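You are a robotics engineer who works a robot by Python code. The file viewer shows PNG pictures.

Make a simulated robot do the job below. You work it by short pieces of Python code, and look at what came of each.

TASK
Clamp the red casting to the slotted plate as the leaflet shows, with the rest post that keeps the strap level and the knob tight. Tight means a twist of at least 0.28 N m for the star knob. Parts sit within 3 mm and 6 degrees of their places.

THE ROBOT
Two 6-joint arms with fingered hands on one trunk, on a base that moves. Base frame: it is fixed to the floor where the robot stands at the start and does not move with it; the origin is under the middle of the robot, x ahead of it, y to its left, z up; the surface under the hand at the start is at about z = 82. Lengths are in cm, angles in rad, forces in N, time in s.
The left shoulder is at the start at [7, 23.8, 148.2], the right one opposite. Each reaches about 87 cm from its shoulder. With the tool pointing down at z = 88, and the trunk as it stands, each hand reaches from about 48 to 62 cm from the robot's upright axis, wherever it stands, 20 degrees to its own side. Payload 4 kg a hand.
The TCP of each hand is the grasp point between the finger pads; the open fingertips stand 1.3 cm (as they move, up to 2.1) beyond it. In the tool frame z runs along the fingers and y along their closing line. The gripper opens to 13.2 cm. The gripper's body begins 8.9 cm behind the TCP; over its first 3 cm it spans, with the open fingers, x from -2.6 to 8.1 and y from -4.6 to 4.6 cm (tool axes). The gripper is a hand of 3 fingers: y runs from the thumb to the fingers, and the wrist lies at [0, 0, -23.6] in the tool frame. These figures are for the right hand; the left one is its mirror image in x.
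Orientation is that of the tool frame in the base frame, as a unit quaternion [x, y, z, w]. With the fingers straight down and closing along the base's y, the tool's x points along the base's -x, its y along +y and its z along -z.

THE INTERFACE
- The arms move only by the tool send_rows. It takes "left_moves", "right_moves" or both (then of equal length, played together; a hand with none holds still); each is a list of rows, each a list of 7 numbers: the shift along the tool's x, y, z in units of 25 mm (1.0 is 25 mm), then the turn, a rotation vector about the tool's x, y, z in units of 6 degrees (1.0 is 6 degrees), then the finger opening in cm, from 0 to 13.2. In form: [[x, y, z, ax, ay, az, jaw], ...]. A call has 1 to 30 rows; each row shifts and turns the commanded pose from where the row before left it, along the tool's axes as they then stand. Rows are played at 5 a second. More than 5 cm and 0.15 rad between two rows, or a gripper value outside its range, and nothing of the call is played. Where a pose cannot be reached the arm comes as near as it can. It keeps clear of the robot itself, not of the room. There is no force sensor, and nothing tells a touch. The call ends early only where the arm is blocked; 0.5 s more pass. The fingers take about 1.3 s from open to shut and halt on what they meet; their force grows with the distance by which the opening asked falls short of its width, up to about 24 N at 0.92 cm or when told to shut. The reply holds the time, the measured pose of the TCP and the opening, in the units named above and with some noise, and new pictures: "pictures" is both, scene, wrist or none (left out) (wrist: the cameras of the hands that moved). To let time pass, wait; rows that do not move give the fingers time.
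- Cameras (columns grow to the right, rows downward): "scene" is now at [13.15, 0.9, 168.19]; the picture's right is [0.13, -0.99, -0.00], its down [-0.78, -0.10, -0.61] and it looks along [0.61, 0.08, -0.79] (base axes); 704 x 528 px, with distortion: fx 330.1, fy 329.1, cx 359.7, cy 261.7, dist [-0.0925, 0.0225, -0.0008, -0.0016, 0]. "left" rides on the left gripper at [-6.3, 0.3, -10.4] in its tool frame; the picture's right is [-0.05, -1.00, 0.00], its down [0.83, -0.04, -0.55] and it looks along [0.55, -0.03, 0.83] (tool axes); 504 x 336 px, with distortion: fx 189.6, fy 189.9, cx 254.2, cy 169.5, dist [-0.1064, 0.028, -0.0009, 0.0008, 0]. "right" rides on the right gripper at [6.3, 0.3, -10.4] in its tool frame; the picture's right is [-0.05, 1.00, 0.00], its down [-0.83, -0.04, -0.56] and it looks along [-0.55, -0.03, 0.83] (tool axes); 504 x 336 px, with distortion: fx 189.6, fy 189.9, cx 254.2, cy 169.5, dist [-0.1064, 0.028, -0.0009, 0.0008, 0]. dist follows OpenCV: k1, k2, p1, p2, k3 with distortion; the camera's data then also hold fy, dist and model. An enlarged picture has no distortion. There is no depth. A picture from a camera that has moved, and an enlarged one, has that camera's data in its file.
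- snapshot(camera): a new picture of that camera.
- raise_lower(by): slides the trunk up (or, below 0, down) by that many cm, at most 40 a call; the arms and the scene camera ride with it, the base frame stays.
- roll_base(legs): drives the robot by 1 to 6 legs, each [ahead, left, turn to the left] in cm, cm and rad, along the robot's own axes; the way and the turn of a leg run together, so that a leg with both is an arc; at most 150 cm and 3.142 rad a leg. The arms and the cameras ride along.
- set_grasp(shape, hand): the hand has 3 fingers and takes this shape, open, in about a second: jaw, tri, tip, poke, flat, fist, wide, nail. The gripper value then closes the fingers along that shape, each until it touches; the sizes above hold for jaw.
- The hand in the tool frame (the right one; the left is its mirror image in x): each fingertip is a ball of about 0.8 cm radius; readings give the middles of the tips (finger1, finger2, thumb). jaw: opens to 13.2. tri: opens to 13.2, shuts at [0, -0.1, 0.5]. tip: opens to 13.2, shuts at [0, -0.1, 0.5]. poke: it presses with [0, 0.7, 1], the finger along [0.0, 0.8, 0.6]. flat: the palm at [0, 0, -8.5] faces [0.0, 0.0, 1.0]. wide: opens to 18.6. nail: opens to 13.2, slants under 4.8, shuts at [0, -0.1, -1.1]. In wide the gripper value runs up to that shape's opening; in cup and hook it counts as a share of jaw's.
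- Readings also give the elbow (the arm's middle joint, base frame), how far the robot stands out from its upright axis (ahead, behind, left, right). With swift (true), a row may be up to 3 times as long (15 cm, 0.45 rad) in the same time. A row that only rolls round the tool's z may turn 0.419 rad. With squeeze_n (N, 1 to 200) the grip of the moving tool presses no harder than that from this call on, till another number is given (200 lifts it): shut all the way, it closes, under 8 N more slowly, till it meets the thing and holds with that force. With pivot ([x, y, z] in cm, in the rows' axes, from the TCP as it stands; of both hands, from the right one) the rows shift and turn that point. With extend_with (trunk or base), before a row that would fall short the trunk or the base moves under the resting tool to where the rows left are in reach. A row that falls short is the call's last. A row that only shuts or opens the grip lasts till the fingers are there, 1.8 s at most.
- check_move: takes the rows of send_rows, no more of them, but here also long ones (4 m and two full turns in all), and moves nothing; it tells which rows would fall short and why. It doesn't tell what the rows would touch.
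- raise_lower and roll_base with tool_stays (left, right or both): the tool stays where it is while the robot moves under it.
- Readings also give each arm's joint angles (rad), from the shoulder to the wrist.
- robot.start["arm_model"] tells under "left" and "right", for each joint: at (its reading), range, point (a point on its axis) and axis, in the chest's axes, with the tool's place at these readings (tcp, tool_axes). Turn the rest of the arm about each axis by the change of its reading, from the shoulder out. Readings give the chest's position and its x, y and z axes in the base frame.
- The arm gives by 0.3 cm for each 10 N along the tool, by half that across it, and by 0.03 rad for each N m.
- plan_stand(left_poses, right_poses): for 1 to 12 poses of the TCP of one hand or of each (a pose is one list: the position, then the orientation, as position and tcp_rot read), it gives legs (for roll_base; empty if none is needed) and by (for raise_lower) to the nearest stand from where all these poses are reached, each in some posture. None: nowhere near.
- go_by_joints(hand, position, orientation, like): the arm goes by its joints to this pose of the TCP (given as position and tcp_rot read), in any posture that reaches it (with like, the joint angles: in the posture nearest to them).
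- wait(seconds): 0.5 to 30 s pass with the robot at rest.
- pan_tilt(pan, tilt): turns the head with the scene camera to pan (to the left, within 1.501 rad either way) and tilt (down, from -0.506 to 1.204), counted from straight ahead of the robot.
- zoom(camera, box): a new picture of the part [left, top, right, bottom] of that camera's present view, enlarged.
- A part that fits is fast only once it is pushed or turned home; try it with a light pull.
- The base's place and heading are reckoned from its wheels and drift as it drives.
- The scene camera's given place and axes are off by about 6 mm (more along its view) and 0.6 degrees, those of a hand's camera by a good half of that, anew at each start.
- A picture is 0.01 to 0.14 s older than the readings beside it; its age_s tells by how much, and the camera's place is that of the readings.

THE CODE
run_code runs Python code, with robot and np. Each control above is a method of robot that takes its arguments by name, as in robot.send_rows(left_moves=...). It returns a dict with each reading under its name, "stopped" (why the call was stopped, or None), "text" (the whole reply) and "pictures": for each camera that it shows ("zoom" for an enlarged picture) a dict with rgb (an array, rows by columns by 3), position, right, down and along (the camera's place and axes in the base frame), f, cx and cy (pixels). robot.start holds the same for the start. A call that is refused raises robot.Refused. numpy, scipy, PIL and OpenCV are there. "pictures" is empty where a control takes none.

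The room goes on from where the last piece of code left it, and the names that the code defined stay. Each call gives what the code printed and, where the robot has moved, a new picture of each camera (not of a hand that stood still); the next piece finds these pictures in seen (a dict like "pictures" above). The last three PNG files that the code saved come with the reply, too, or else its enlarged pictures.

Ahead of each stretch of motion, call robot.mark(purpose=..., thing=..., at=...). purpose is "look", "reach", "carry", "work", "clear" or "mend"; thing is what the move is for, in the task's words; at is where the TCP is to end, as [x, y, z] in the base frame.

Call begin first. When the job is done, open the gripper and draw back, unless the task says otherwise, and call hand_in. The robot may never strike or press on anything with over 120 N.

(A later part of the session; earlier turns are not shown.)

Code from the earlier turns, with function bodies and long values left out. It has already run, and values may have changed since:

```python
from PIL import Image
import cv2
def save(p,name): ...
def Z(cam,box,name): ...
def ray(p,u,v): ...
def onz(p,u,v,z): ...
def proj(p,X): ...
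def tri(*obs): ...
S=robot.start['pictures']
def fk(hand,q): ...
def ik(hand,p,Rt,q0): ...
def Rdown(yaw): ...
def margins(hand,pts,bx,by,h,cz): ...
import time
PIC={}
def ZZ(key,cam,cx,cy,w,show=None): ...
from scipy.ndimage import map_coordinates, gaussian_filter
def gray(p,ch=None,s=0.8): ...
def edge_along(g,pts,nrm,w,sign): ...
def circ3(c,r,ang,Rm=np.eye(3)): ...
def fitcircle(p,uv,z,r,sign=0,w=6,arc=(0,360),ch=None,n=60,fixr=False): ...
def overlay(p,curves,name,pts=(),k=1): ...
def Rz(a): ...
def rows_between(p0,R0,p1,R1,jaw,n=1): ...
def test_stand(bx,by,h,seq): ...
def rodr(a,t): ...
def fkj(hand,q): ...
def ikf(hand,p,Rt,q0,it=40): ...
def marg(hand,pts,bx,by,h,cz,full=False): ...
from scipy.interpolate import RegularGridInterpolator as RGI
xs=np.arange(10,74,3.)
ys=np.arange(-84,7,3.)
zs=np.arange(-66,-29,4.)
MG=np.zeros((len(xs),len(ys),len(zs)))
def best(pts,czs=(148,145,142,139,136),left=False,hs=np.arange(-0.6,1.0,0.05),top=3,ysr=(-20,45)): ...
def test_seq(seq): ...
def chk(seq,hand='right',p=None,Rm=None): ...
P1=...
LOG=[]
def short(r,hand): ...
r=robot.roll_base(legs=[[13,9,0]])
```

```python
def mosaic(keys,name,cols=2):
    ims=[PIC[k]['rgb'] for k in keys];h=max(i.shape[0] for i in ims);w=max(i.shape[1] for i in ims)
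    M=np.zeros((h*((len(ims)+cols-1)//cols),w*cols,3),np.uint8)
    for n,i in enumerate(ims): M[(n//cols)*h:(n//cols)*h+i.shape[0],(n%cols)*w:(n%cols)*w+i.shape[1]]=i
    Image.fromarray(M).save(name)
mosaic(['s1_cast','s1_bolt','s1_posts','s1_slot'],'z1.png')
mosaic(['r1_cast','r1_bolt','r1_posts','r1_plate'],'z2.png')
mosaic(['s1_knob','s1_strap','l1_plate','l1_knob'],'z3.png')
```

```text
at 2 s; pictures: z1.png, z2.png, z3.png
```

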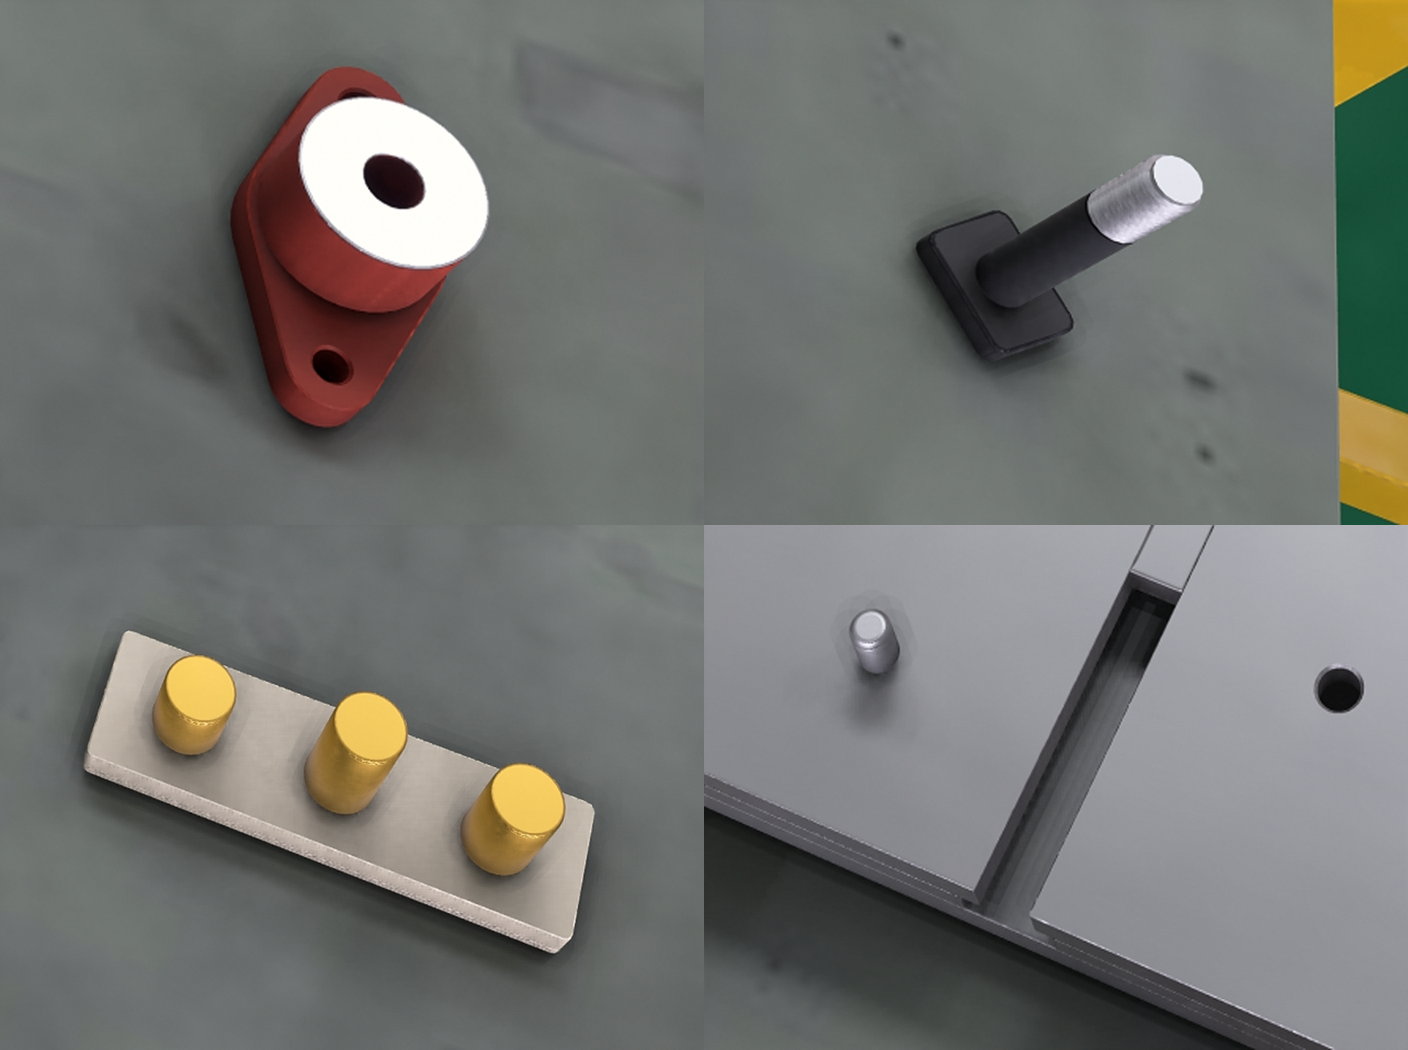

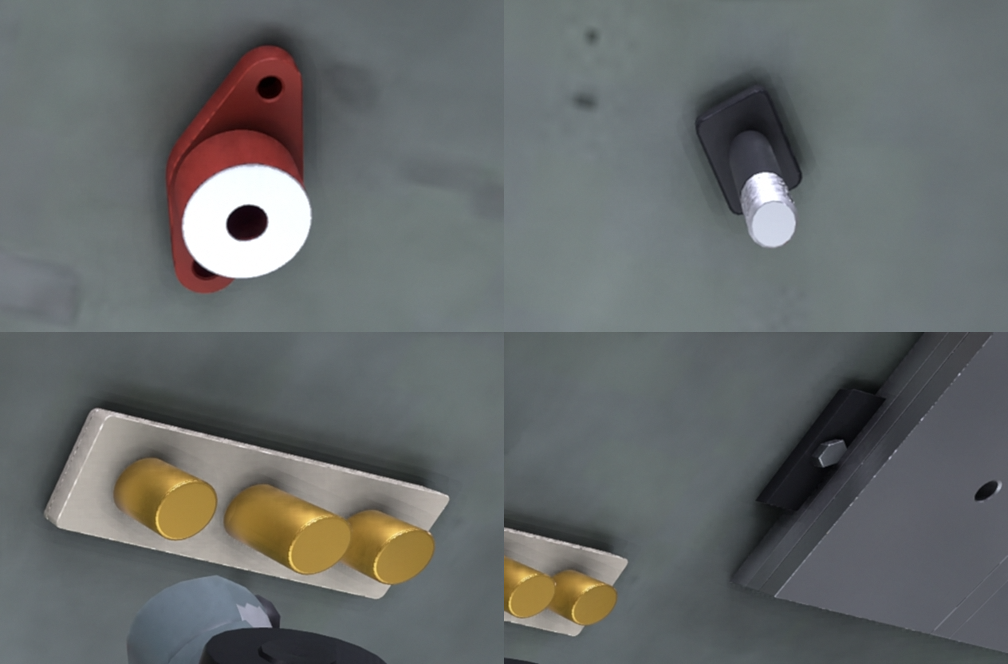

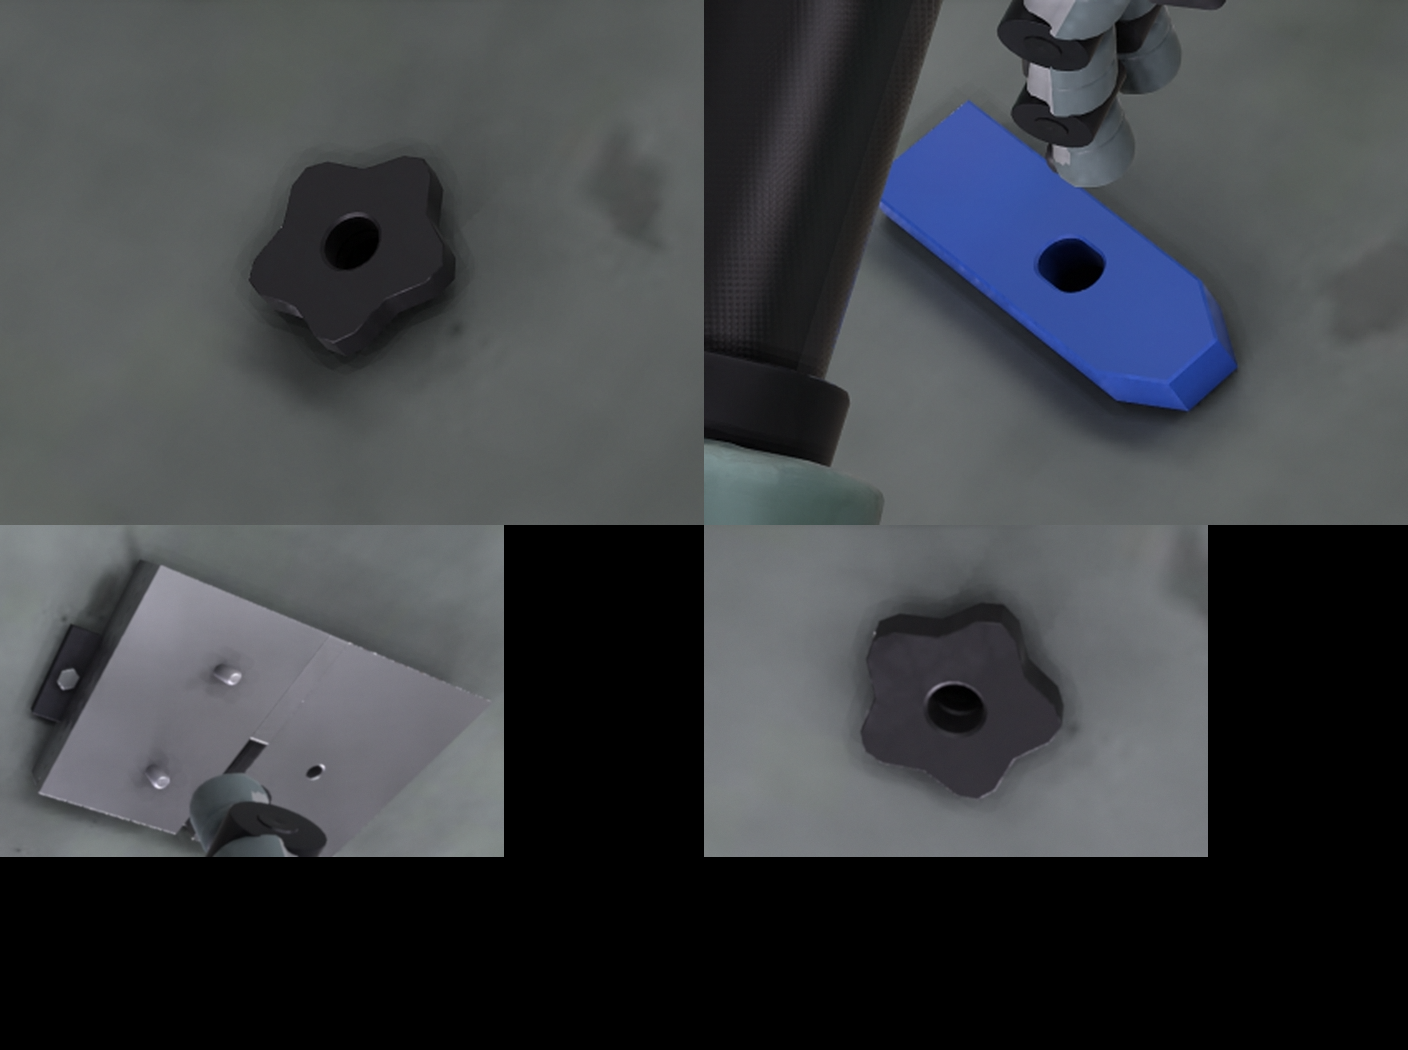

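```python
src=r'''
PAR={};PRI={}
def par(n,v,s=None):
    PAR[n]=float(v)
    if s is not None: PRI[n]=(float(v),float(s))
def par6(n,st,sr):
    for i in range(3): par(f'{n}.t{i}',0,st if np.isscalar(st) else st[i]);par(f'{n}.r{i}',0,sr)
VIEW={}  # view name -> dict(cam, stand)
def addview(v,stand,st=0.04,sr=0.001):
    if v in VIEW: return
    VIEW[v]=dict(cam=v[0],stand=stand);par6('v'+v,st,sr)
def addstand(k,s=1.0,sa=0.02):
    par(f'b{k}.x',0,s);par(f'b{k}.y',0,s);par(f'b{k}.a',0,sa)
def rv2m(r):
    t=np.sqrt(r[0]**2+r[1]**2+r[2]**2)
    return np.eye(3) if t<1e-12 else rodr(np.array(r)/t,t)
def Rz(a):
    c,s=np.cos(a),np.sin(a);return np.array([[c,-s,0],[s,c,0],[0,0,1.]])
PIV=np.array([56.,0,0])
def stand2w(P,k):
    Rm=Rz(P[f'b{k}.a']);return Rm,PIV-Rm@PIV+np.array([P[f'b{k}.x'],P[f'b{k}.y'],0])
def orth(p):
    if '_R' not in p:
        U,_,Vt=np.linalg.svd(np.array([p['right'],p['down'],p['along']]).T);p['_R']=U@Vt
    return p['_R']
def campose(P,key):
    p=PIC[key];v=key.split('_')[0];V=VIEW[v];c='c'+V['cam'];w='v'+v
    Rn=orth(p)
    t=np.array(p['position'])+Rn@np.array([P[f'{c}.t{i}']+P[f'{w}.t{i}'] for i in range(3)])
    Rm=Rn@rv2m([P[f'{c}.r{i}']+P[f'{w}.r{i}'] for i in range(3)])
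    Rs,ts=stand2w(P,V['stand'])
    return Rs@t+ts,Rs@Rm
def cpic(key,P=None):
    t,Rm=campose(P or PAR,key);q=dict(PIC[key]);q.update(position=t,right=Rm[:,0],down=Rm[:,1],along=Rm[:,2]);return q
def projp(p,t,Rm,X):
    if 'dist' in p:
        q=dict(p);q.update(position=t,right=Rm[:,0],down=Rm[:,1],along=Rm[:,2]);return proj(q,X)
    c=(X-t)@Rm
    return c[:,:2]/c[:,2:]*p['f']+np.array([p['cx'],p['cy']])
def pxs(key):
    p=PIC[key];f0=330 if key[0]=='s' else 190
    return max(1,p['f']/(6*f0))
PTS={};FEAT={};POBS=[];EOBS={}
class Rec(dict):
    def __init__(s,d): super().__init__(d);s.used=set()
    def __getitem__(s,k): s.used.add(k);return super().__getitem__(k)
def blocks(keys=None):
    B=[]
    byk={}
    for key,name,uv,sg in POBS: byk.setdefault(key,[]).append((name,uv,sg))
    for key,L in byk.items():
        if keys is not None and not keys(key): continue
        def f(P,key=key,L=L):
            t,Rm=campose(P,key);X=np.array([PTS[n](P) for n,_,_ in L])
            return ((projp(PIC[key],t,Rm,X)-np.array([u for _,u,_ in L]))/(np.array([s for _,_,s in L])[:,None]*pxs(key))).ravel()
        B.append((('P',key),f))
    for (key,name),o in EOBS.items():
        if keys is not None and not keys(key): continue
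        def f(P,key=key,name=name,o=o):
            t,Rm=campose(P,key);X=FEAT[name](P,t,o['t'])
            return ((projp(PIC[key],t,Rm,X)-o['E'])*o['N']).sum(1)/(o['sg']*pxs(key))
        B.append(((key,name),f))
    return B
def solve(free=None,keys=None,it=6,c=1.0,verbose=True):
    B=blocks(keys);uses=[]
    for nm,f in B:
        R_=Rec(PAR);f(R_);uses.append(R_.used)
    names=sorted(n for n in set().union(*uses) if (free is None or free(n)) and not (n in PRI and PRI[n][1]==0));ix={n:i for i,n in enumerate(names)}
    for k in range(it):
        H=np.eye(len(names))*1e-4;g=np.zeros(len(names));cost=0
        for (nm,f),u in zip(B,uses):
            ns=[n for n in u if n in ix]
            if not ns: continue
            r0=f(PAR);J=np.zeros((len(r0),len(ns)))
            for j,n in enumerate(ns):
                v=PAR[n];PAR[n]=v+1e-5;J[:,j]=(f(PAR)-r0)/1e-5;PAR[n]=v
            w=1/(1+(r0/c)**2);ii=[ix[n] for n in ns]
            H[np.ix_(ii,ii)]+=J.T@(J*w[:,None]);g[ii]+=J.T@(w*r0);cost+=np.log1p((r0/c)**2).sum()*c*c
        for n,i in ix.items():
            if n in PRI: H[i,i]+=1/PRI[n][1]**2;g[i]+=(PAR[n]-PRI[n][0])/PRI[n][1]**2
        d=-np.linalg.solve(H,g)
        for n,i in ix.items(): PAR[n]+=d[i]
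        if np.abs(d).max()<1e-3: break
    sd=np.sqrt(np.diag(np.linalg.inv(H)));SD.update(zip(names,sd))
    if verbose: print('solve: params',len(names),'cost',round(cost,1),'iters',k+1,'step',round(np.abs(d).max(),4))
SD={}
def show(*pre):
    for q in pre: print(' '.join('%s=%.4g(%.2g)'%(n,round(PAR[n],4),round(SD.get(n,0),4)) for n in PAR if n.startswith(q)))
def resid(keys=None,thr=0):
    out=[]
    for nm,f in blocks(keys):
        r_=f(PAR);m=np.median(np.abs(r_))
        if m>=thr: out.append('%s:%s n%d %.2f'%(nm[0],nm[1],len(r_),m))
    print(' | '.join(out))
def findedge(key,name,ts,w=0.15,sg=1.0,minst=2.0,sign=0,ch=None):
    p=PIC[key];t,Rm=campose(PAR,key);ts=np.array(ts,float)
    X=FEAT[name](PAR,t,ts);Pp=projp(p,t,Rm,X);T=projp(p,t,Rm,FEAT[name](PAR,t,ts+1e-3))-Pp
    N=np.c_[T[:,1],-T[:,0]];N/=np.linalg.norm(N,axis=1)[:,None]+1e-12;T=np.c_[-N[:,1],N[:,0]]
    dep=((X-t)@Rm[:,2]);wp=max(2.0*pxs(key),w*p['f']/np.median(dep));s=pxs(key)
    if '_im' not in p: p['_im']=gaussian_filter(p['rgb'].astype(np.float32),(0.7,0.7,0))
    im=p['_im'];Hh,Ww=im.shape[:2];ss=np.arange(-wp-1,wp+1.01,0.25)
    keep=[];E=[]
    for i in range(len(ts)):
        if dep[i]<1 or not(wp+2<Pp[i,0]<Ww-wp-3 and wp+2<Pp[i,1]<Hh-wp-3): continue
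        val=0
        for o in (-1.2*s,0,1.2*s):
            xy=Pp[i]+o*T[i]+ss[:,None]*N[i]
            val=val+np.stack([map_coordinates(im[...,c],[xy[:,1],xy[:,0]],order=1,mode='nearest') for c in range(3)],1)/3
        d=np.gradient(gaussian_filter(val,(2,0),mode='nearest'),0.25,axis=0)*s
        if ch is not None: d1=d@np.array(ch,float);d=np.abs(d1) if sign==0 else d1*sign
        elif sign: d=d.mean(1)*sign
        else: d=np.sqrt((d**2).mean(1))
        dd=d*np.exp(-0.5*(ss/wp)**2*0.7);j=int(np.argmax(dd[3:-3]))+3
        while 3<j<len(d)-4 and d[j+1]>d[j]: j+=1
        while 3<j<len(d)-4 and d[j-1]>d[j]: j-=1
        if d[j]<minst or j<=3 or j>=len(d)-4: continue
        den=d[j-1]-2*d[j]+d[j+1];o=0 if abs(den)<1e-9 else np.clip(0.5*(d[j-1]-d[j+1])/den,-1,1)
        keep.append(i);E.append(Pp[i]+N[i]*(ss[j]+0.25*o))
    if len(keep)>=2: EOBS[(key,name)]=dict(t=ts[keep],E=np.array(E),N=N[keep],sg=sg,args=dict(ts=ts,sg=sg,minst=minst,sign=sign,ch=ch))
    else: EOBS.pop((key,name),None)
def refind(w,keys=None):
    for (key,name),o in list(EOBS.items()):
        if keys is None or keys(key): findedge(key,name,w=w,**o['args'])
def ov(key,extra=(),k=1):
    p=PIC[key];im=np.ascontiguousarray(p['rgb'].copy());t,Rm=campose(PAR,key)
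    if k!=1: im=cv2.resize(im,None,fx=k,fy=k,interpolation=cv2.INTER_CUBIC)
    f=lambda q:np.clip(np.round(((np.array(q)+0.5)*k-0.5)*16),-1e5,1e5).astype(np.int32)
    for name in extra:
        cv2.polylines(im,[f(projp(p,t,Rm,FEAT[name](PAR,t,np.linspace(0,1,60))))],False,(0,255,255),1,cv2.LINE_AA,4)
    for (kk,name),o in EOBS.items():
        if kk!=key: continue
        M=projp(p,t,Rm,FEAT[name](PAR,t,o['t']));e=np.abs(((M-o['E'])*o['N']).sum(1))/pxs(key)
        for a,b,ee in zip(M,o['E'],e):
            cv2.circle(im,tuple(int(x) for x in f(a)),20,(0,255,0) if ee<1 else (255,255,0),-1,cv2.LINE_AA,4)
            if ee>=1: cv2.circle(im,tuple(int(x) for x in f(b)),18,(255,0,255),-1,cv2.LINE_AA,4)
    return im
def mos(ims,name,cols=2):
    h=max(i.shape[0] for i in ims);w=max(i.shape[1] for i in ims)
    M=np.zeros((h*((len(ims)+cols-1)//cols),w*min(cols,len(ims)),3),np.uint8)
    for n,i in enumerate(ims): M[(n//cols)*h:(n//cols)*h+i.shape[0],(n%cols)*w:(n%cols)*w+i.shape[1]]=i
    Image.fromarray(M).save(name)
'''
exec(src)
par6('cs',(0.4,0.4,0.6),0.007);par6('cr',(0.25,0.25,0.35),0.004);par6('cl',(0.25,0.25,0.35),0.004)
addstand(0,0.3,0.005);addstand(1,0,0)
for k in (0,1):
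    for c in 'srl': addview(f'{c}{k}',k)
par('zt',82,1.0)
for n,v in dict(x=56.1,y=22.8,a=-0.257,hv=12,hu=7.5,h=3,sv=0,wn=0.7,ue=0.8,u1=-3.6,v1=5.5,u2=3.7,v2=5.5,hp=1.8,uh=0,vh=-5.3).items(): par('pl.'+n,v,3)
def PL(P,u,v,z):
    u,v,z=np.broadcast_arrays(u,v,z);c,s=np.cos(P['pl.a']),np.sin(P['pl.a'])
    return np.stack([P['pl.x']+c*u-s*v,P['pl.y']+s*u+c*v,P['zt']+P['pl.h']+z],-1)
PTS.update(NL=lambda P:PL(P,-P['pl.hu'],P['pl.hv'],0),NR=lambda P:PL(P,-P['pl.hu'],-P['pl.hv'],0),FR=lambda P:PL(P,P['pl.hu'],-P['pl.hv'],0),FL=lambda P:PL(P,P['pl.hu'],P['pl.hv'],0),
 hole=lambda P:PL(P,P['pl.uh'],P['pl.vh'],0),sEL=lambda P:PL(P,P['pl.ue'],P['pl.sv']+P['pl.wn'],0),sER=lambda P:PL(P,P['pl.ue'],P['pl.sv']-P['pl.wn'],0),
 sML=lambda P:PL(P,-P['pl.hu'],P['pl.sv']+P['pl.wn'],0),sMR=lambda P:PL(P,-P['pl.hu'],P['pl.sv']-P['pl.wn'],0),
 pinN=lambda P:PL(P,P['pl.u1'],P['pl.v1'],P['pl.hp']),pinF=lambda P:PL(P,P['pl.u2'],P['pl.v2'],P['pl.hp']),
 NRb=lambda P:PL(P,-P['pl.hu'],-P['pl.hv'],-P['pl.h']),NLb=lambda P:PL(P,-P['pl.hu'],P['pl.hv'],-P['pl.h']),FRb=lambda P:PL(P,P['pl.hu'],-P['pl.hv'],-P['pl.h']))
def freept(n,v):
    for i,c in enumerate('xyh'): par(f'{n}.{c}',v[i],5)
    PTS[n]=lambda P,n=n:np.array([P[n+'.x'],P[n+'.y'],P['zt']+P[n+'.h']])
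for n,v in dict(ca=(66.8,-29,4),cs_=(63.4,-28.6,1.1),bo=(53.3,-33.6,9),pL=(59.5,-2.8,4),pM=(58,-8,6),pR=(56.7,-13.5,5),kn=(51,48.4,1.3)).items(): freept(n.replace('cs_','ch'),v)
def pobs(key,sg=1.5,**kw):
    for n,uv in kw.items(): POBS.append((key,n,uv,sg))
pobs('s0_plate',NL=(53,273),NR=(502,452),FR=(628,186),FL=(211,38),hole=(441,265),sEL=(341,213),sER=(363,221),sML=(257,356),sMR=(285,367),pinN=(208,231),pinF=(282,115),NRb=(504,477),NLb=(69,305))
pobs('s1_plate',NL=(59,289),NR=(515,486),FR=(629,192),FL=(208,29),hole=(446,279),sEL=(344,221),sER=(369,231),sML=(266,377),sMR=(295,391),pinN=(215,248),pinF=(284,118),NRb=(516,504))
pobs('l0_plate',NL=(32,174),NR=(305,273),FR=(480,48),hole=(304,143),sEL=(236,100),sER=(254,107),sML=(173,222),sMR=(188,230),pinN=(146,145))
pobs('l1_plate',NL=(39,268),FL=(161,40),FR=(491,176),hole=(316,247),sEL=(252,213),sER=(268,218),pinN=(163,254),pinF=(234,152))
pobs('r1_plate',FR=(271,265),hole=(484,159),FRb=(228,248))
pobs('s0_cast2',ca=(372,176),ch=(304,385));pobs('r0_cast2',ca=(265,235),ch=(288,84));pobs('s1_cast',ca=(394,182),ch=(333,364));pobs('r1_cast',ca=(247,222),ch=(270,87))
pobs('s0_bolt',bo=(436,149));pobs('r0_bolt',bo=(285,262));pobs('s1_bolt',bo=(474,180));pobs('r1_bolt',bo=(268,224))
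pobs('s0_posts2',pL=(206,175),pM=(358,198),pR=(503,263));pobs('s1_posts',pL=(201,163),pM=(371,202),pR=(528,274));pobs('r1_posts',pR=(188,178),pM=(319,213),pL=(404,225))
pobs('s0_knob',kn=(135,282));pobs('l0_knob',kn=(248,179));pobs('s1_knob',kn=(352,241));pobs('l1_knob',kn=(252,182))
solve(c=100,it=5);solve(c=1.5);show('zt','pl','ca','ch','bo','pL','pM','pR','kn','cs','cr','cl','b0');resid()
```

```text
solve: params 95 cost 32.9 iters 3 step 0.0004
solve: params 95 cost 28.9 iters 4 step 0.0004
zt=82.43(0.3)
pl.x=57.71(0.21) pl.y=22.95(0.2) pl.a=-0.2598(0.003) pl.hv=12(0.058) pl.hu=7.514(0.038) pl.h=3.074(0.093) pl.sv=-0.0729(0.035) pl.wn=0.6987(0.025) pl.ue=0.7262(0.035) pl.u1=-3.333(0.054) pl.v1=5.431(0.058) pl.u2=3.881(0.059) pl.v2=5.407(0.061) pl.hp=1.606(0.084) pl.uh=0.0195(0.041) pl.vh=-5.279(0.056)
ca.x=68.49(0.25) ca.y=-29.04(0.24) ca.h=3.941(0.25)
ch.x=64.85(0.24) ch.y=-28.03(0.24) ch.h=1.121(0.25)
bo.x=54.66(0.23) bo.y=-32.92(0.24) bo.h=8.934(0.26)
pL.x=61.31(0.22) pL.y=-2.465(0.2) pL.h=4.48(0.15)
pM.x=59.86(0.21) pM.y=-7.821(0.21) pM.h=6.449(0.16)
pR.x=58.4(0.22) pR.y=-13.09(0.21) pR.h=5.566(0.18)
kn.x=53.21(0.24) kn.y=48.42(0.26) kn.h=1.365(0.16)
cs.t0=-0.1476(0.29) cs.r0=0.0092(0.0032) cs.t1=-0.5142(0.28) cs.r1=0.0004(0.0031) cs.t2=1.455(0.32) cs.r2=0.0036(0.0026)
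cr.t0=-0.2175(0.23) cr.r0=-0.0006(0.0033) cr.t1=-0.1676(0.21) cr.r1=-0.0041(0.0033) cr.t2=-0.1618(0.24) cr.r2=0.0002(0.0028)
cl.t0=-0.1106(0.23) cl.r0=-0.001(0.0034) cl.t1=0.1612(0.21) cl.r1=-0.0004(0.0028) cl.t2=0.0337(0.23) cl.r2=-0.005(0.0029)
b0.x=-0.0397(0.083) b0.y=-0.0835(0.076) b0.a=0.0006(0.0015)
P:s0_plate n26 0.39 | P:s1_plate n24 0.33 | P:l0_plate n18 0.36 | P:l1_plate n16 0.48 | P:r1_plate n6 0.52 | P:s0_cast2 n4 0.11 | P:r0_cast2 n4 0.14 | P:s1_cast n4 0.10 | P:r1_cast n4 0.11 | P:s0_bolt n2 0.17 | P:r0_bolt n2 0.25 | P:s1_bolt n2 0.53 | P:r1_bolt n2 0.33 | P:s0_posts2 n6 0.17 | P:s1_posts n6 0.08 | P:r1_posts n6 0.07 | P:s0_knob n2 0.70 | P:l0_knob n2 0.94 | P:s1_knob n2 0.21 | P:l1_knob n2 0.23
at 2 s; pictures: none, as the robot has not moved
```

```python
src2=r'''
INST={}
def xf(inst,P,L):
    Rm,t=INST[inst](P);return np.asarray(L,float)@Rm.T+t
def f_circ(inst,name,fn):   # fn(P)->(x,y,z,r)
    def f(P,cam,t):
        x,y,z,r_=fn(P);a=2*np.pi*t
        return xf(inst,P,np.c_[x+r_*np.cos(a),y+r_*np.sin(a),z+0*a])
    FEAT[inst+':'+name]=f
def f_line(inst,name,fn):   # fn(P)->(p0,p1)
    def f(P,cam,t):
        a,b=fn(P);a=np.array(a,float);b=np.array(b,float);return xf(inst,P,a+t[:,None]*(b-a))
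    FEAT[inst+':'+name]=f
def f_sil(inst,name,fn):    # fn(P)->(x,y,z0,z1,r)
    for sd,sn in ((1,'L'),(-1,'R')):
        def f(P,cam,t,sd=sd):
            x,y,z0,z1,r_=fn(P);Rm,tt=INST[inst](P);c=(cam-tt)@Rm
            a=np.arctan2(c[1]-y,c[0]-x)+sd*np.arccos(min(0.999,r_/np.hypot(c[0]-x,c[1]-y)))
            return np.c_[x+r_*np.cos(a)+0*t,y+r_*np.sin(a)+0*t,z0+t*(z1-z0)]@Rm.T+tt
        FEAT[inst+':'+name+sn]=f
def facing(key,inst,xy=(0,0)):
    Rm,tt=INST[inst](PAR);c=(campose(PAR,key)[0]-tt)@Rm;return np.arctan2(c[1]-xy[1],c[0]-xy[0])/(2*np.pi)
def T(n,a=0.03,b=0.97): return np.linspace(a,b,n)
def C(n): return np.arange(n)/n
def def_cast(i):
    f_circ(i,'top',lambda P:(0,0,P['ca.h'],P['C.rt']));f_circ(i,'bore',lambda P:(0,0,P['ca.h'],P['C.ri']))
    f_circ(i,'hs',lambda P:(-P['C.d'],0,P['C.hf'],P['C.rs']));f_circ(i,'hl',lambda P:(P['C.d'],0,P['C.hf'],P['C.rl']))
    f_circ(i,'es',lambda P:(-P['C.de'],0,P['C.hf'],P['C.re']));f_circ(i,'el',lambda P:(P['C.de'],0,P['C.hf'],P['C.re']))
    f_circ(i,'esb',lambda P:(-P['C.de'],0,0.03,P['C.re']));f_circ(i,'elb',lambda P:(P['C.de'],0,0.03,P['C.re']))
    f_circ(i,'foot',lambda P:(0,0,P['C.hf'],P['C.rb']))
    f_sil(i,'sil',lambda P:(0,0,P['C.hf']+.2,P['ca.h']-.2,P['C.rb']))
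    for sx,nx in ((-1,'s'),(1,'l')):
        for sy,ny in ((1,'p'),(-1,'m')):
            for zn in ('t','b'):
                def fn(P,sx=sx,sy=sy,zn=zn):
                    s=(P['C.rf']-P['C.re'])/P['C.de'];c=np.sqrt(1-s*s);z=P['C.hf'] if zn=='t' else 0.03
                    return (sx*P['C.rf']*s,sy*P['C.rf']*c,z),(sx*(P['C.de']+P['C.re']*s),sy*P['C.re']*c,z)
                f_line(i,'f'+nx+ny+zn,fn)
def def_post(i,hn):
    f_circ(i,'top',lambda P:(0,0,P[hn],P['Q.rt']));f_circ(i,'rim',lambda P:(0,0,P[hn]-0.05,P['Q.r']));f_circ(i,'foot',lambda P:(0,0,0.03,P['Q.r']))
    f_sil(i,'sil',lambda P:(0,0,0.2,P[hn]-0.2,P['Q.r']))
def def_bolt(i):
    f_circ(i,'top',lambda P:(0,0,P['bo.h'],P['B.rt']));f_circ(i,'thr',lambda P:(0,0,P['B.zt'],P['B.r']));f_circ(i,'foot',lambda P:(0,0,P['B.hh'],P['B.r']))
    f_sil(i,'sil',lambda P:(0,0,P['B.hh']+.2,P['B.zt']-.1,P['B.r']));f_sil(i,'tsil',lambda P:(0,0,P['B.zt']+.1,P['bo.h']-.2,P['B.r2']))
    for zn in 'tb':
        z=lambda P,zn=zn:P['B.hh']-0.02 if zn=='t' else 0.02
        for s,n in ((1,'p'),(-1,'m')):
            f_line(i,'y'+n+zn,lambda P,s=s,z=z:((-P['B.l']+.35,s*P['B.w'],z(P)),(P['B.l']-.35,s*P['B.w'],z(P))))
            f_line(i,'x'+n+zn,lambda P,s=s,z=z:((s*P['B.l'],-P['B.w']+.35,z(P)),(s*P['B.l'],P['B.w']-.35,z(P))))
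'''
exec(src2)
INST['pl']=lambda P:(Rz(P['pl.a']),np.array([P['pl.x'],P['pl.y'],P['zt']+P['pl.h']]))
for n,v in dict(rh=0.55,r1=0.5,r2=0.37,rt1=0.33,rt2=0.22,dn=0.9,df=2.0,wt=1.2).items(): par('pl.'+n,v,0.5)
f_line('pl','nL',lambda P:((-P['pl.hu'],P['pl.hv'],0),(-P['pl.hu'],P['pl.sv']+P['pl.wn'],0)))
f_line('pl','nR',lambda P:((-P['pl.hu'],-P['pl.hv'],0),(-P['pl.hu'],P['pl.sv']-P['pl.wn'],0)))
f_line('pl','far',lambda P:((P['pl.hu'],P['pl.hv'],0),(P['pl.hu'],-P['pl.hv'],0)))
f_line('pl','left',lambda P:((-P['pl.hu'],P['pl.hv'],0),(P['pl.hu'],P['pl.hv'],0)))
f_line('pl','right',lambda P:((-P['pl.hu'],-P['pl.hv'],0),(P['pl.hu'],-P['pl.hv'],0)))
f_line('pl','sL',lambda P:((-P['pl.hu'],P['pl.sv']+P['pl.wn'],0),(P['pl.ue'],P['pl.sv']+P['pl.wn'],0)))
f_line('pl','sR',lambda P:((-P['pl.hu'],P['pl.sv']-P['pl.wn'],0),(P['pl.ue'],P['pl.sv']-P['pl.wn'],0)))
f_line('pl','sE',lambda P:((P['pl.ue'],P['pl.sv']-P['pl.wn'],0),(P['pl.ue'],P['pl.sv']+P['pl.wn'],0)))
f_line('pl','nb',lambda P:((-P['pl.hu'],P['pl.hv'],-P['pl.h']),(-P['pl.hu'],-P['pl.hv'],-P['pl.h'])))
f_circ('pl','hole',lambda P:(P['pl.uh'],P['pl.vh'],0,P['pl.rh']))
for k in '12':
    f_circ('pl','pt'+k,lambda P,k=k:(P['pl.u'+k],P['pl.v'+k],P['pl.hp'],P['pl.rt'+k]))
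    f_circ('pl','pf'+k,lambda P,k=k:(P['pl.u'+k],P['pl.v'+k],0,P['pl.r'+k]))
    f_sil('pl','ps'+k,lambda P,k=k:(P['pl.u'+k],P['pl.v'+k],0.1,P['pl.hp']-0.3,P['pl.r'+k]))
par('ca.a',-0.27,0.5)
for n,v in dict(rt=2.14,ri=0.7,d=3.7,hf=1.1,rs=0.43,rl=0.6,de=3.7,re=1.05,rb=2.2,rf=2.4).items(): par('C.'+n,v,0.5)
INST['ca']=lambda P:(Rz(P['ca.a']),np.array([P['ca.x'],P['ca.y'],P['zt']]));def_cast('ca')
PTS['ch']=lambda P:xf('ca',P,[-P['C.d'],0,P['C.hf']])
par('Q.rt',1.1,.3);par('Q.r',1.2,.3);par('Q.z',1.5,.5)
for n in ('pL','pM','pR'):
    par(n+'.len',PAR[n+'.h']-1.5,1);INST[n]=lambda P,n=n:(np.eye(3),np.array([P[n+'.x'],P[n+'.y'],P['zt']+P['Q.z']]));def_post(n,n+'.len')
    PTS[n]=lambda P,n=n:xf(n,P,[0,0,P[n+'.len']])
par('bo.a',0.49,.5)
for n,v in dict(rt=0.5,r=0.58,r2=0.6,zt=6.5,hh=0.7,l=1.4,w=1.05).items(): par('B.'+n,v,0.5)
INST['bo']=lambda P:(Rz(P['bo.a']),np.array([P['bo.x'],P['bo.y'],P['zt']]));def_bolt('bo')
solve(c=1.5)
ce=['ca:'+n for n in 'top bore hs hl es el esb foot silL silR fspt fsmt flpt flmt fspb'.split()]
be=['bo:'+n for n in 'top thr foot silL silR ypt ymt xpt xmt ypb xmb'.split()]
pe=[n+':'+m for n in ('pL','pM','pR') for m in ('top','foot','silL','silR')]
mos([ov('s1_cast',ce),ov('s0_cast2',ce),ov('s1_bolt',be),ov('s0_bolt',be)],'z1.png')
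mos([ov('s1_posts',pe),ov('r1_posts',pe,1.4),ov('s0_slot',['pl:'+n for n in 'nL nR sL sR sE nb hole pt1 pf1 ps1L ps1R'.split()]),ov('s1_plate',['pl:'+n for n in 'nL nR sL sR sE nb hole pt1 pf1 pt2 pf2 far left right'.split()])],'z2.png')
```

```text
solve: params 96 cost 28.9 iters 3 step 0.0006
at 2 s; pictures: z1.png, z2.png
```

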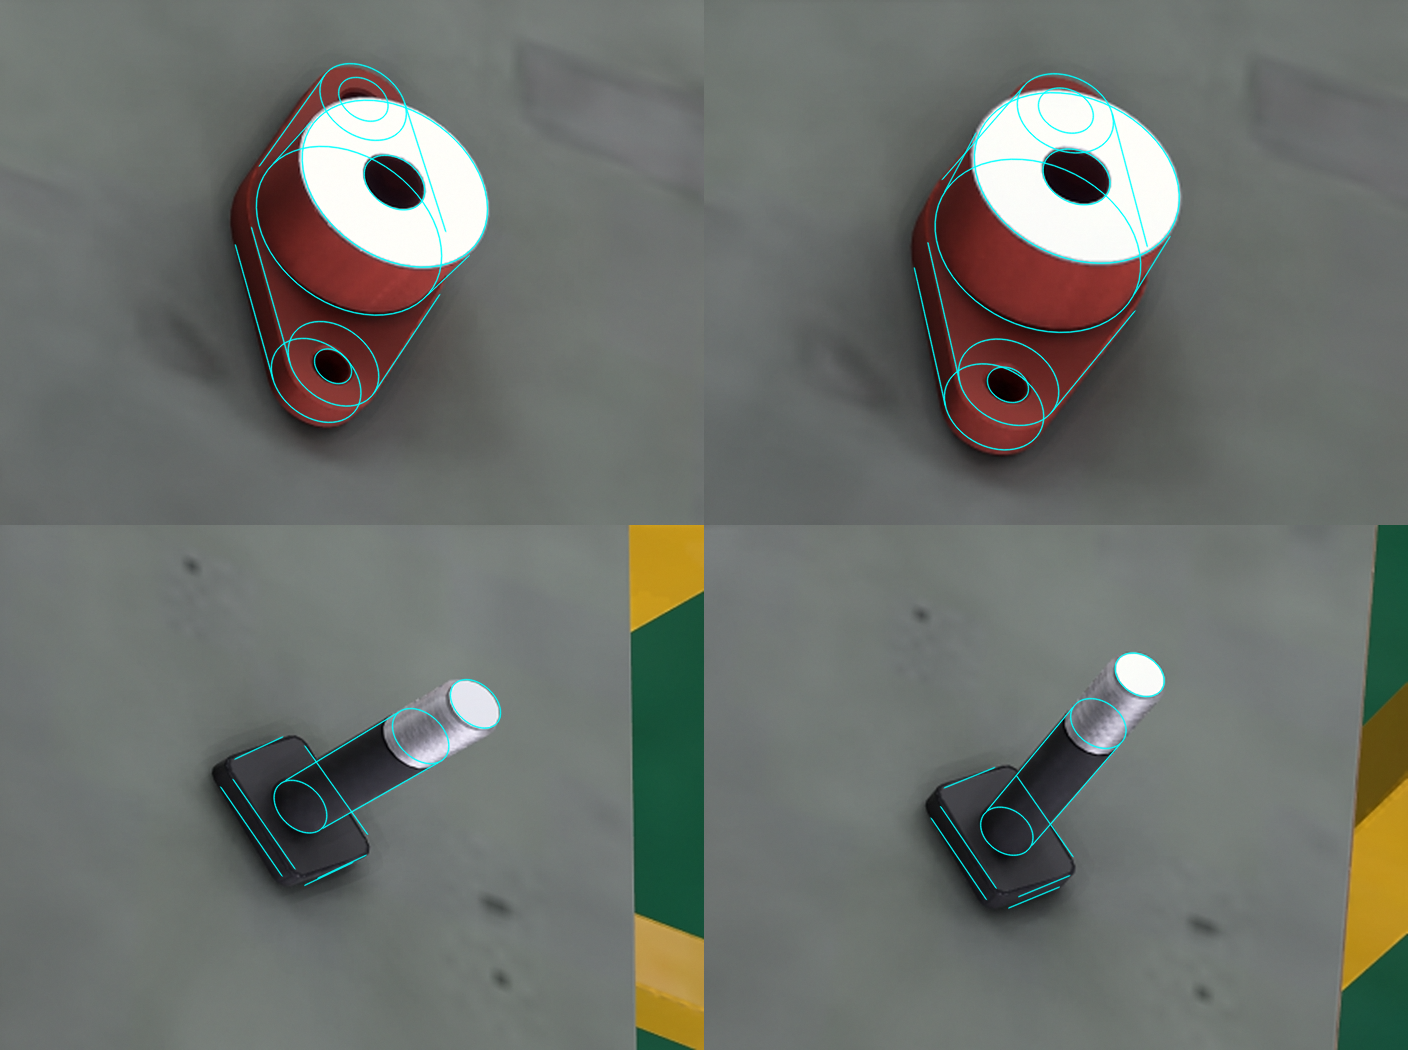

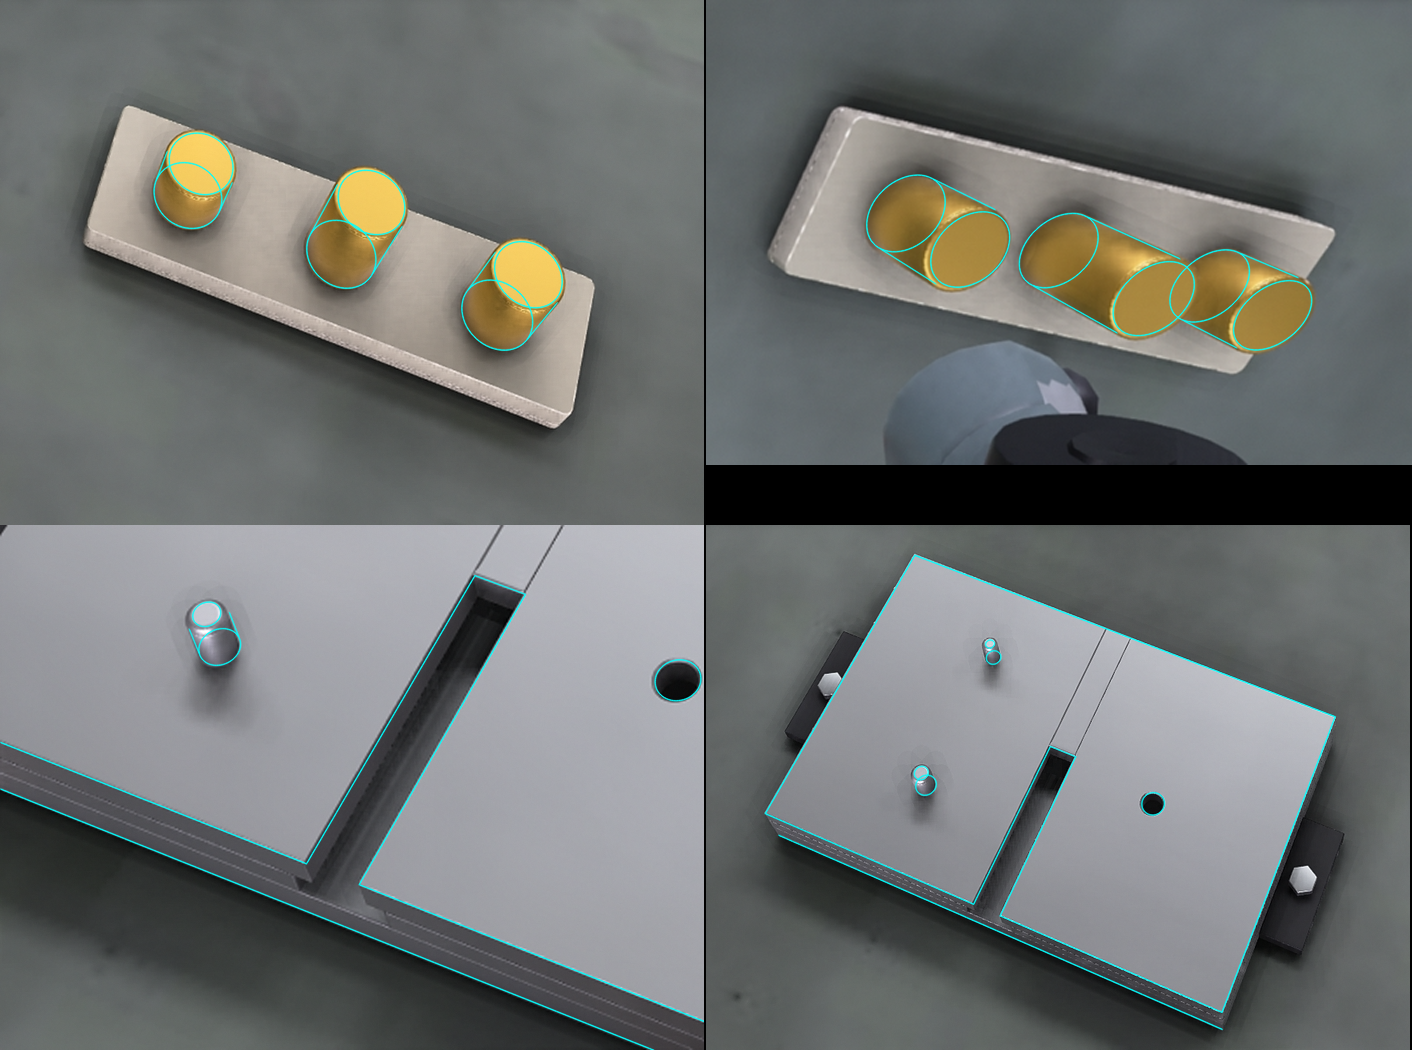

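```python
src3=r'''
OCC={}
def inside_cyl(L,x,y,z0,z1,r_): return (np.hypot(L[...,0]-x,L[...,1]-y)<r_)&(L[...,2]>z0)&(L[...,2]<z1)
def occ_cast(L,P,m):
    x=L[...,0];hw=np.where(x<0,P['C.rf']+(P['C.re']-P['C.rf'])*(-x/P['C.des']),P['C.rf']+(P['C.re']-P['C.rf'])*(x/P['C.del']))
    fl=(np.abs(L[...,1])<hw+m)&(x>-P['C.des'])&(x<P['C.del'])&(L[...,2]>0)&(L[...,2]<P['C.hf']-0.05)
    return fl|inside_cyl(L,0,0,0,P['ca.h']-.05,P['C.rb']+m)|inside_cyl(L,-P['C.des'],0,0,P['C.hf']-.05,P['C.re']+m)|inside_cyl(L,P['C.del'],0,0,P['C.hf']-.05,P['C.re']+m)
def occ_bolt(L,P,m): return inside_cyl(L,0,0,0,P['bo.h']-.05,P['B.r']+m)|((np.abs(L[...,0])<P['B.l']+m)&(np.abs(L[...,1])<P['B.w']+m)&(L[...,2]>0)&(L[...,2]<P['B.hh']-.06))
def occ_plate(L,P,m):
    o=(np.abs(L[...,0])<P['pl.hu']-.05)&(np.abs(L[...,1])<P['pl.hv']-.05)&(L[...,2]<-.05)&~((np.abs(L[...,1]-P['pl.sv'])<P['pl.wn']+.05)&(L[...,0]<P['pl.ue']))
    for k in '12': o|=inside_cyl(L,P['pl.u'+k],P['pl.v'+k],0,P['pl.hp']-.1,P['pl.r'+k]+m)
    return o
def visible(key,name,ts,insts):
    t,Rm=campose(PAR,key);X=FEAT[name](PAR,t,ts);d=t-X;d/=np.linalg.norm(d,axis=1)[:,None]
    Wp=X[:,None]+d[:,None]*np.arange(0.1,14,0.08)[None,:,None];vis=np.ones(len(ts),bool)
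    for i in insts:
        Ri,ti=INST[i](PAR);own=name.startswith(i+':')
        vis&=~OCC[i]((Wp-ti)@Ri,PAR,-0.03 if own else 0.12).any(1)
    if key in MASK:
        Pp=projp(PIC[key],t,Rm,X)
        for poly in MASK[key]:
            vis&=np.array([cv2.pointPolygonTest(np.array(poly,np.float32),(float(a),float(b)),False)<0 for a,b in Pp])
    return vis
MASK={}
def add(key,inst,names,occ=(),w=0.15,n=None,ts=None,**kw):
    for nm in names.split():
        name=inst+':'+nm;t0=campose(PAR,key)[0];e=FEAT[name](PAR,t0,np.array([0,1.]));closed=np.linalg.norm(e[0]-e[1])<1e-6
        tt=np.array(ts) if ts is not None else (C(n or 32) if closed else T(n or 12,0.06,0.94))
        tt=tt[visible(key,name,tt,[inst]+[o for o in occ if o!=inst])]
        if len(tt)>=2: findedge(key,name,tt,w=w,**kw)
        else: EOBS.pop((key,name),None)
def def_cast(i):
    OCC[i]=occ_cast
    f_circ(i,'top',lambda P:(0,0,P['ca.h'],P['C.rt']));f_circ(i,'bore',lambda P:(0,0,P['ca.h'],P['C.ri']))
    f_circ(i,'hs',lambda P:(-P['C.ds'],0,P['C.hf'],P['C.rs']));f_circ(i,'hl',lambda P:(P['C.dl'],0,P['C.hf'],P['C.rl']))
    f_circ(i,'foot',lambda P:(0,0,P['C.hf'],P['C.rb']))
    f_sil(i,'sil',lambda P:(0,0,P['C.hf']+.2,P['ca.h']-.2,P['C.rb']))
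    for sx,nx in ((-1,'s'),(1,'l')):
        for zn in ('t','b'):
            zf=lambda P,zn=zn:P['C.hf']-0.04 if zn=='t' else 0.04
            def fa(P,cam,t,sx=sx,nx=nx,zf=zf):
                a=(t-.5)*2.2+(0 if sx>0 else np.pi);return xf(i,P,np.c_[sx*P['C.de'+nx]+P['C.re']*np.cos(a),P['C.re']*np.sin(a),zf(P)+0*a])
            FEAT[i+':e'+nx+zn]=fa
            for sy,ny in ((1,'p'),(-1,'m')):
                def fn(P,sx=sx,sy=sy,zf=zf,nx=nx):
                    s=(P['C.rf']-P['C.re'])/P['C.de'+nx];c=np.sqrt(1-s*s);z=zf(P)
                    return (sx*P['C.rf']*s,sy*P['C.rf']*c,z),(sx*(P['C.de'+nx]+P['C.re']*s),sy*P['C.re']*c,z)
                f_line(i,'f'+nx+ny+zn,fn)
def outline(key,inst,names,occ=(),w=0.15,n=10,**kw):
    """only those samples that lie on the object's outer outline"""
    t,Rm=campose(PAR,key);Ri,ti=INST[inst](PAR)
    for nm in names.split():
        name=inst+':'+nm;tt=T(n,0.06,0.94);X=FEAT[name](PAR,t,tt);d=X-t;d/=np.linalg.norm(d,axis=1)[:,None]
        Wp=X[:,None]+d[:,None]*np.arange(-8,8,0.08)[None,:,None]
        ok=~OCC[inst]((Wp-ti)@Ri,PAR,-0.06).any(1)
        if ok.sum()>=2: add(key,inst,nm,occ,w,ts=tt[ok],**kw)
'''
exec(src3)
for n,v in dict(ds=3.85,dl=3.35,des=3.9,**{'del':3.6}).items(): par('C.'+n,v,0.5)
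def_cast('ca');PTS['ch']=lambda P:xf('ca',P,[-P['C.ds'],0,P['C.hf']]);OCC['pl']=occ_plate;OCC['bo']=occ_bolt
for n in ('pL','pM','pR'): OCC[n]=lambda L,P,m,n=n:inside_cyl(L,0,0,0,P[n+'.len']-.05,P['Q.r']+m)
PAR['B.zt']=6.25
RED=[1,-.5,-.5]
FL='est elt esb elb fspt fsmt flpt flmt fspb fsmb flpb flmb silL silR'
def cast_edges(k,i='ca',w=.15,occ=()):
    add(k,i,'top',occ,w=w,n=48);add(k,i,'bore hs hl',occ,w=w);outline(k,i,FL,occ,w=w,ch=RED)
def plate_edges(k,w=.15,occ=(),pins=True):
    add(k,'pl','nL nR far left right sL sR',occ,w=w,n=24);add(k,'pl','hole',occ,w=w,n=20,sg=2);add(k,'pl','sE',occ,w=w,n=5,sg=2)
    if pins: add(k,'pl','pt1 pt2',occ,w=min(w,.08),n=14,sg=2);add(k,'pl','ps1L ps1R ps2L ps2R',occ,w=min(w,.08),n=5,sg=2)
MASK['l1_plate']=[[(185,332),(185,240),(275,240),(335,290),(335,332)]]
MASK['s0_plate']=[[(0,0),(160,100),(160,165),(100,175),(0,100)]]
def all_edges(w):
    for k in ('s0_cast2','r0_cast2','s1_cast','r1_cast'): cast_edges(k,w=w)
    for k in ('s0_plate','s1_plate','l0_plate','l1_plate','r1_plate','s0_slot','s1_slot'): plate_edges(k,w=w)
    for k in ('s0_bolt','r0_bolt','s1_bolt','r1_bolt'):
        add(k,'bo','top thr',w=min(w,.1),n=20);add(k,'bo','silL silR',w=min(w,.1),n=10);outline(k,'bo','ypt ymt xpt xmt ypb ymb xpb xmb',w=w,n=8)
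    for k in ('s0_posts2','s1_posts','r1_posts'):
        for n in ('pL','pM','pR'): add(k,n,'foot silL silR',occ=('pL','pM','pR'),w=w,ch=[.6,.4,-1]);add(k,n,'top',occ=('pL','pM','pR'),w=.05,sg=2)
t0=time.time()
all_edges(.2);solve(c=1.5);all_edges(.1);solve(c=1);print(time.time()-t0)
show('zt','pl','ca','C.','bo','B.','Q','pL','pM','pR','kn','cs','cr','cl','b0');resid(thr=0.6)
mos([ov('s1_cast'),ov('r1_cast',k=1.4),ov('s1_bolt'),ov('r1_bolt',k=1.4)],'z1.png')
mos([ov('s1_posts'),ov('r1_posts',k=1.4),ov('s0_slot'),ov('l1_plate',k=1.4)],'z2.png')
```

```text
solve: params 120 cost 587.9 iters 6 step 0.0029
solve: params 120 cost 352.0 iters 5 step 0.0005
16.027570009231567
zt=82.32(0.25)
pl.x=57.59(0.19) pl.y=22.92(0.18) pl.a=-0.2616(0.0024) pl.hv=12.03(0.046) pl.hu=7.534(0.029) pl.h=3.069(0.047) pl.sv=-0.0149(0.0063) pl.wn=0.7177(0.0043) pl.ue=0.6935(0.017) pl.u1=-3.39(0.02) pl.v1=5.402(0.026) pl.u2=3.843(0.024) pl.v2=5.407(0.029) pl.hp=1.665(0.033) pl.uh=-0.0205(0.013) pl.vh=-5.246(0.025) pl.rh=0.5288(0.0097) pl.r1=0.4766(0.014) pl.r2=0.3786(0.02) pl.rt1=0.3672(0.012) pl.rt2=0.2566(0.018) pl.dn=0.9(0) pl.df=2(0) pl.wt=1.2(0)
ca.x=68.45(0.2) ca.y=-29.14(0.21) ca.h=3.921(0.022) ca.a=-0.2733(0.0026)
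C.rt=2.188(0.0091) C.ri=0.7012(0.0051) C.d=3.774(0.084) C.hf=1.071(0.02) C.rs=0.4211(0.0045) C.rl=0.5354(0.018) C.de=3.7(0) C.re=1.131(0.014) C.rb=2.225(0.012) C.rf=2.428(0.012) C.ds=3.824(0.018) C.dl=3.509(0.031) C.des=3.802(0.025) C.del=3.538(0.027)
bo.x=54.56(0.2) bo.y=-32.98(0.22) bo.h=8.978(0.042) bo.a=0.4085(0.007)
B.rt=0.4976(0.0046) B.r=0.5925(0.0044) B.r2=0.6(0) B.zt=6.25(0.036) B.hh=0.7625(0.033) B.l=1.4(0.0081) B.w=1.106(0.0067)
Q.rt=1.166(0.0071) Q.r=1.23(0.0053) Q.z=1.573(0.031)
pL.x=61.16(0.18) pL.y=-2.473(0.17) pL.h=4.48(0.15) pL.len=2.993(0.028)
pM.x=59.73(0.19) pM.y=-7.8(0.17) pM.h=6.449(0.16) pM.len=4.972(0.032)
pR.x=58.3(0.19) pR.y=-13.12(0.18) pR.h=5.566(0.18) pR.len=4.029(0.032)
kn.x=53.08(0.21) kn.y=48.26(0.24) kn.h=1.323(0.1)
cs.t0=-0.5046(0.2) cs.r0=0.0066(0.0011) cs.t1=-0.5929(0.19) cs.r1=0.004(0.0018) cs.t2=1.529(0.28) cs.r2=0.0013(0.002)
cr.t0=-0.2502(0.23) cr.r0=0.0027(0.0012) cr.t1=-0.0684(0.19) cr.r1=-0.0064(0.0016) cr.t2=-0.3787(0.21) cr.r2=-0.001(0.002)
cl.t0=-0.0089(0.22) cl.r0=-0.0025(0.0021) cl.t1=0.1042(0.21) cl.r1=0.0008(0.0018) cl.t2=0.3141(0.2) cl.r2=-0.0059(0.0021)
b0.x=-0.0907(0.069) b0.y=-0.0738(0.063) b0.a=-0.0009(0.0008)
P:s0_plate n26 0.72 | P:l0_plate n18 0.67 | P:r1_plate n6 1.15 | P:s1_cast n4 0.67 | P:s0_knob n2 0.96 | P:l0_knob n2 0.90 | P:s1_knob n2 0.82 | s0_cast2:ca:fsmb n10 0.67 | s0_cast2:ca:flpb n2 1.46 | s0_cast2:ca:silR n8 0.61 | s1_cast:ca:flpt n10 0.74 | s1_cast:ca:fsmb n2 1.39 | s1_cast:ca:flpb n10 0.64 | r1_cast:ca:flmt n10 0.93 | r1_cast:ca:silR n6 0.86 | s0_plate:pl:ps1R n5 0.72 | s0_plate:pl:ps2R n5 0.81 | s1_plate:pl:ps1R n5 0.88 | l1_plate:pl:sR n4 0.82 | l1_plate:pl:hole n20 0.66 | l1_plate:pl:pt1 n13 0.63 | l1_plate:pl:ps1L n5 0.65 | l1_plate:pl:ps1R n3 0.64 | l1_plate:pl:ps2L n5 0.70 | l1_plate:pl:ps2R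 n4 0.61 | r1_bolt:bo:xpt n2 3.27 | l0_plate:pl:ps1R n2 0.69 | r1_bolt:bo:ymb n8 0.72
at 2 s; pictures: z1.png, z2.png
```

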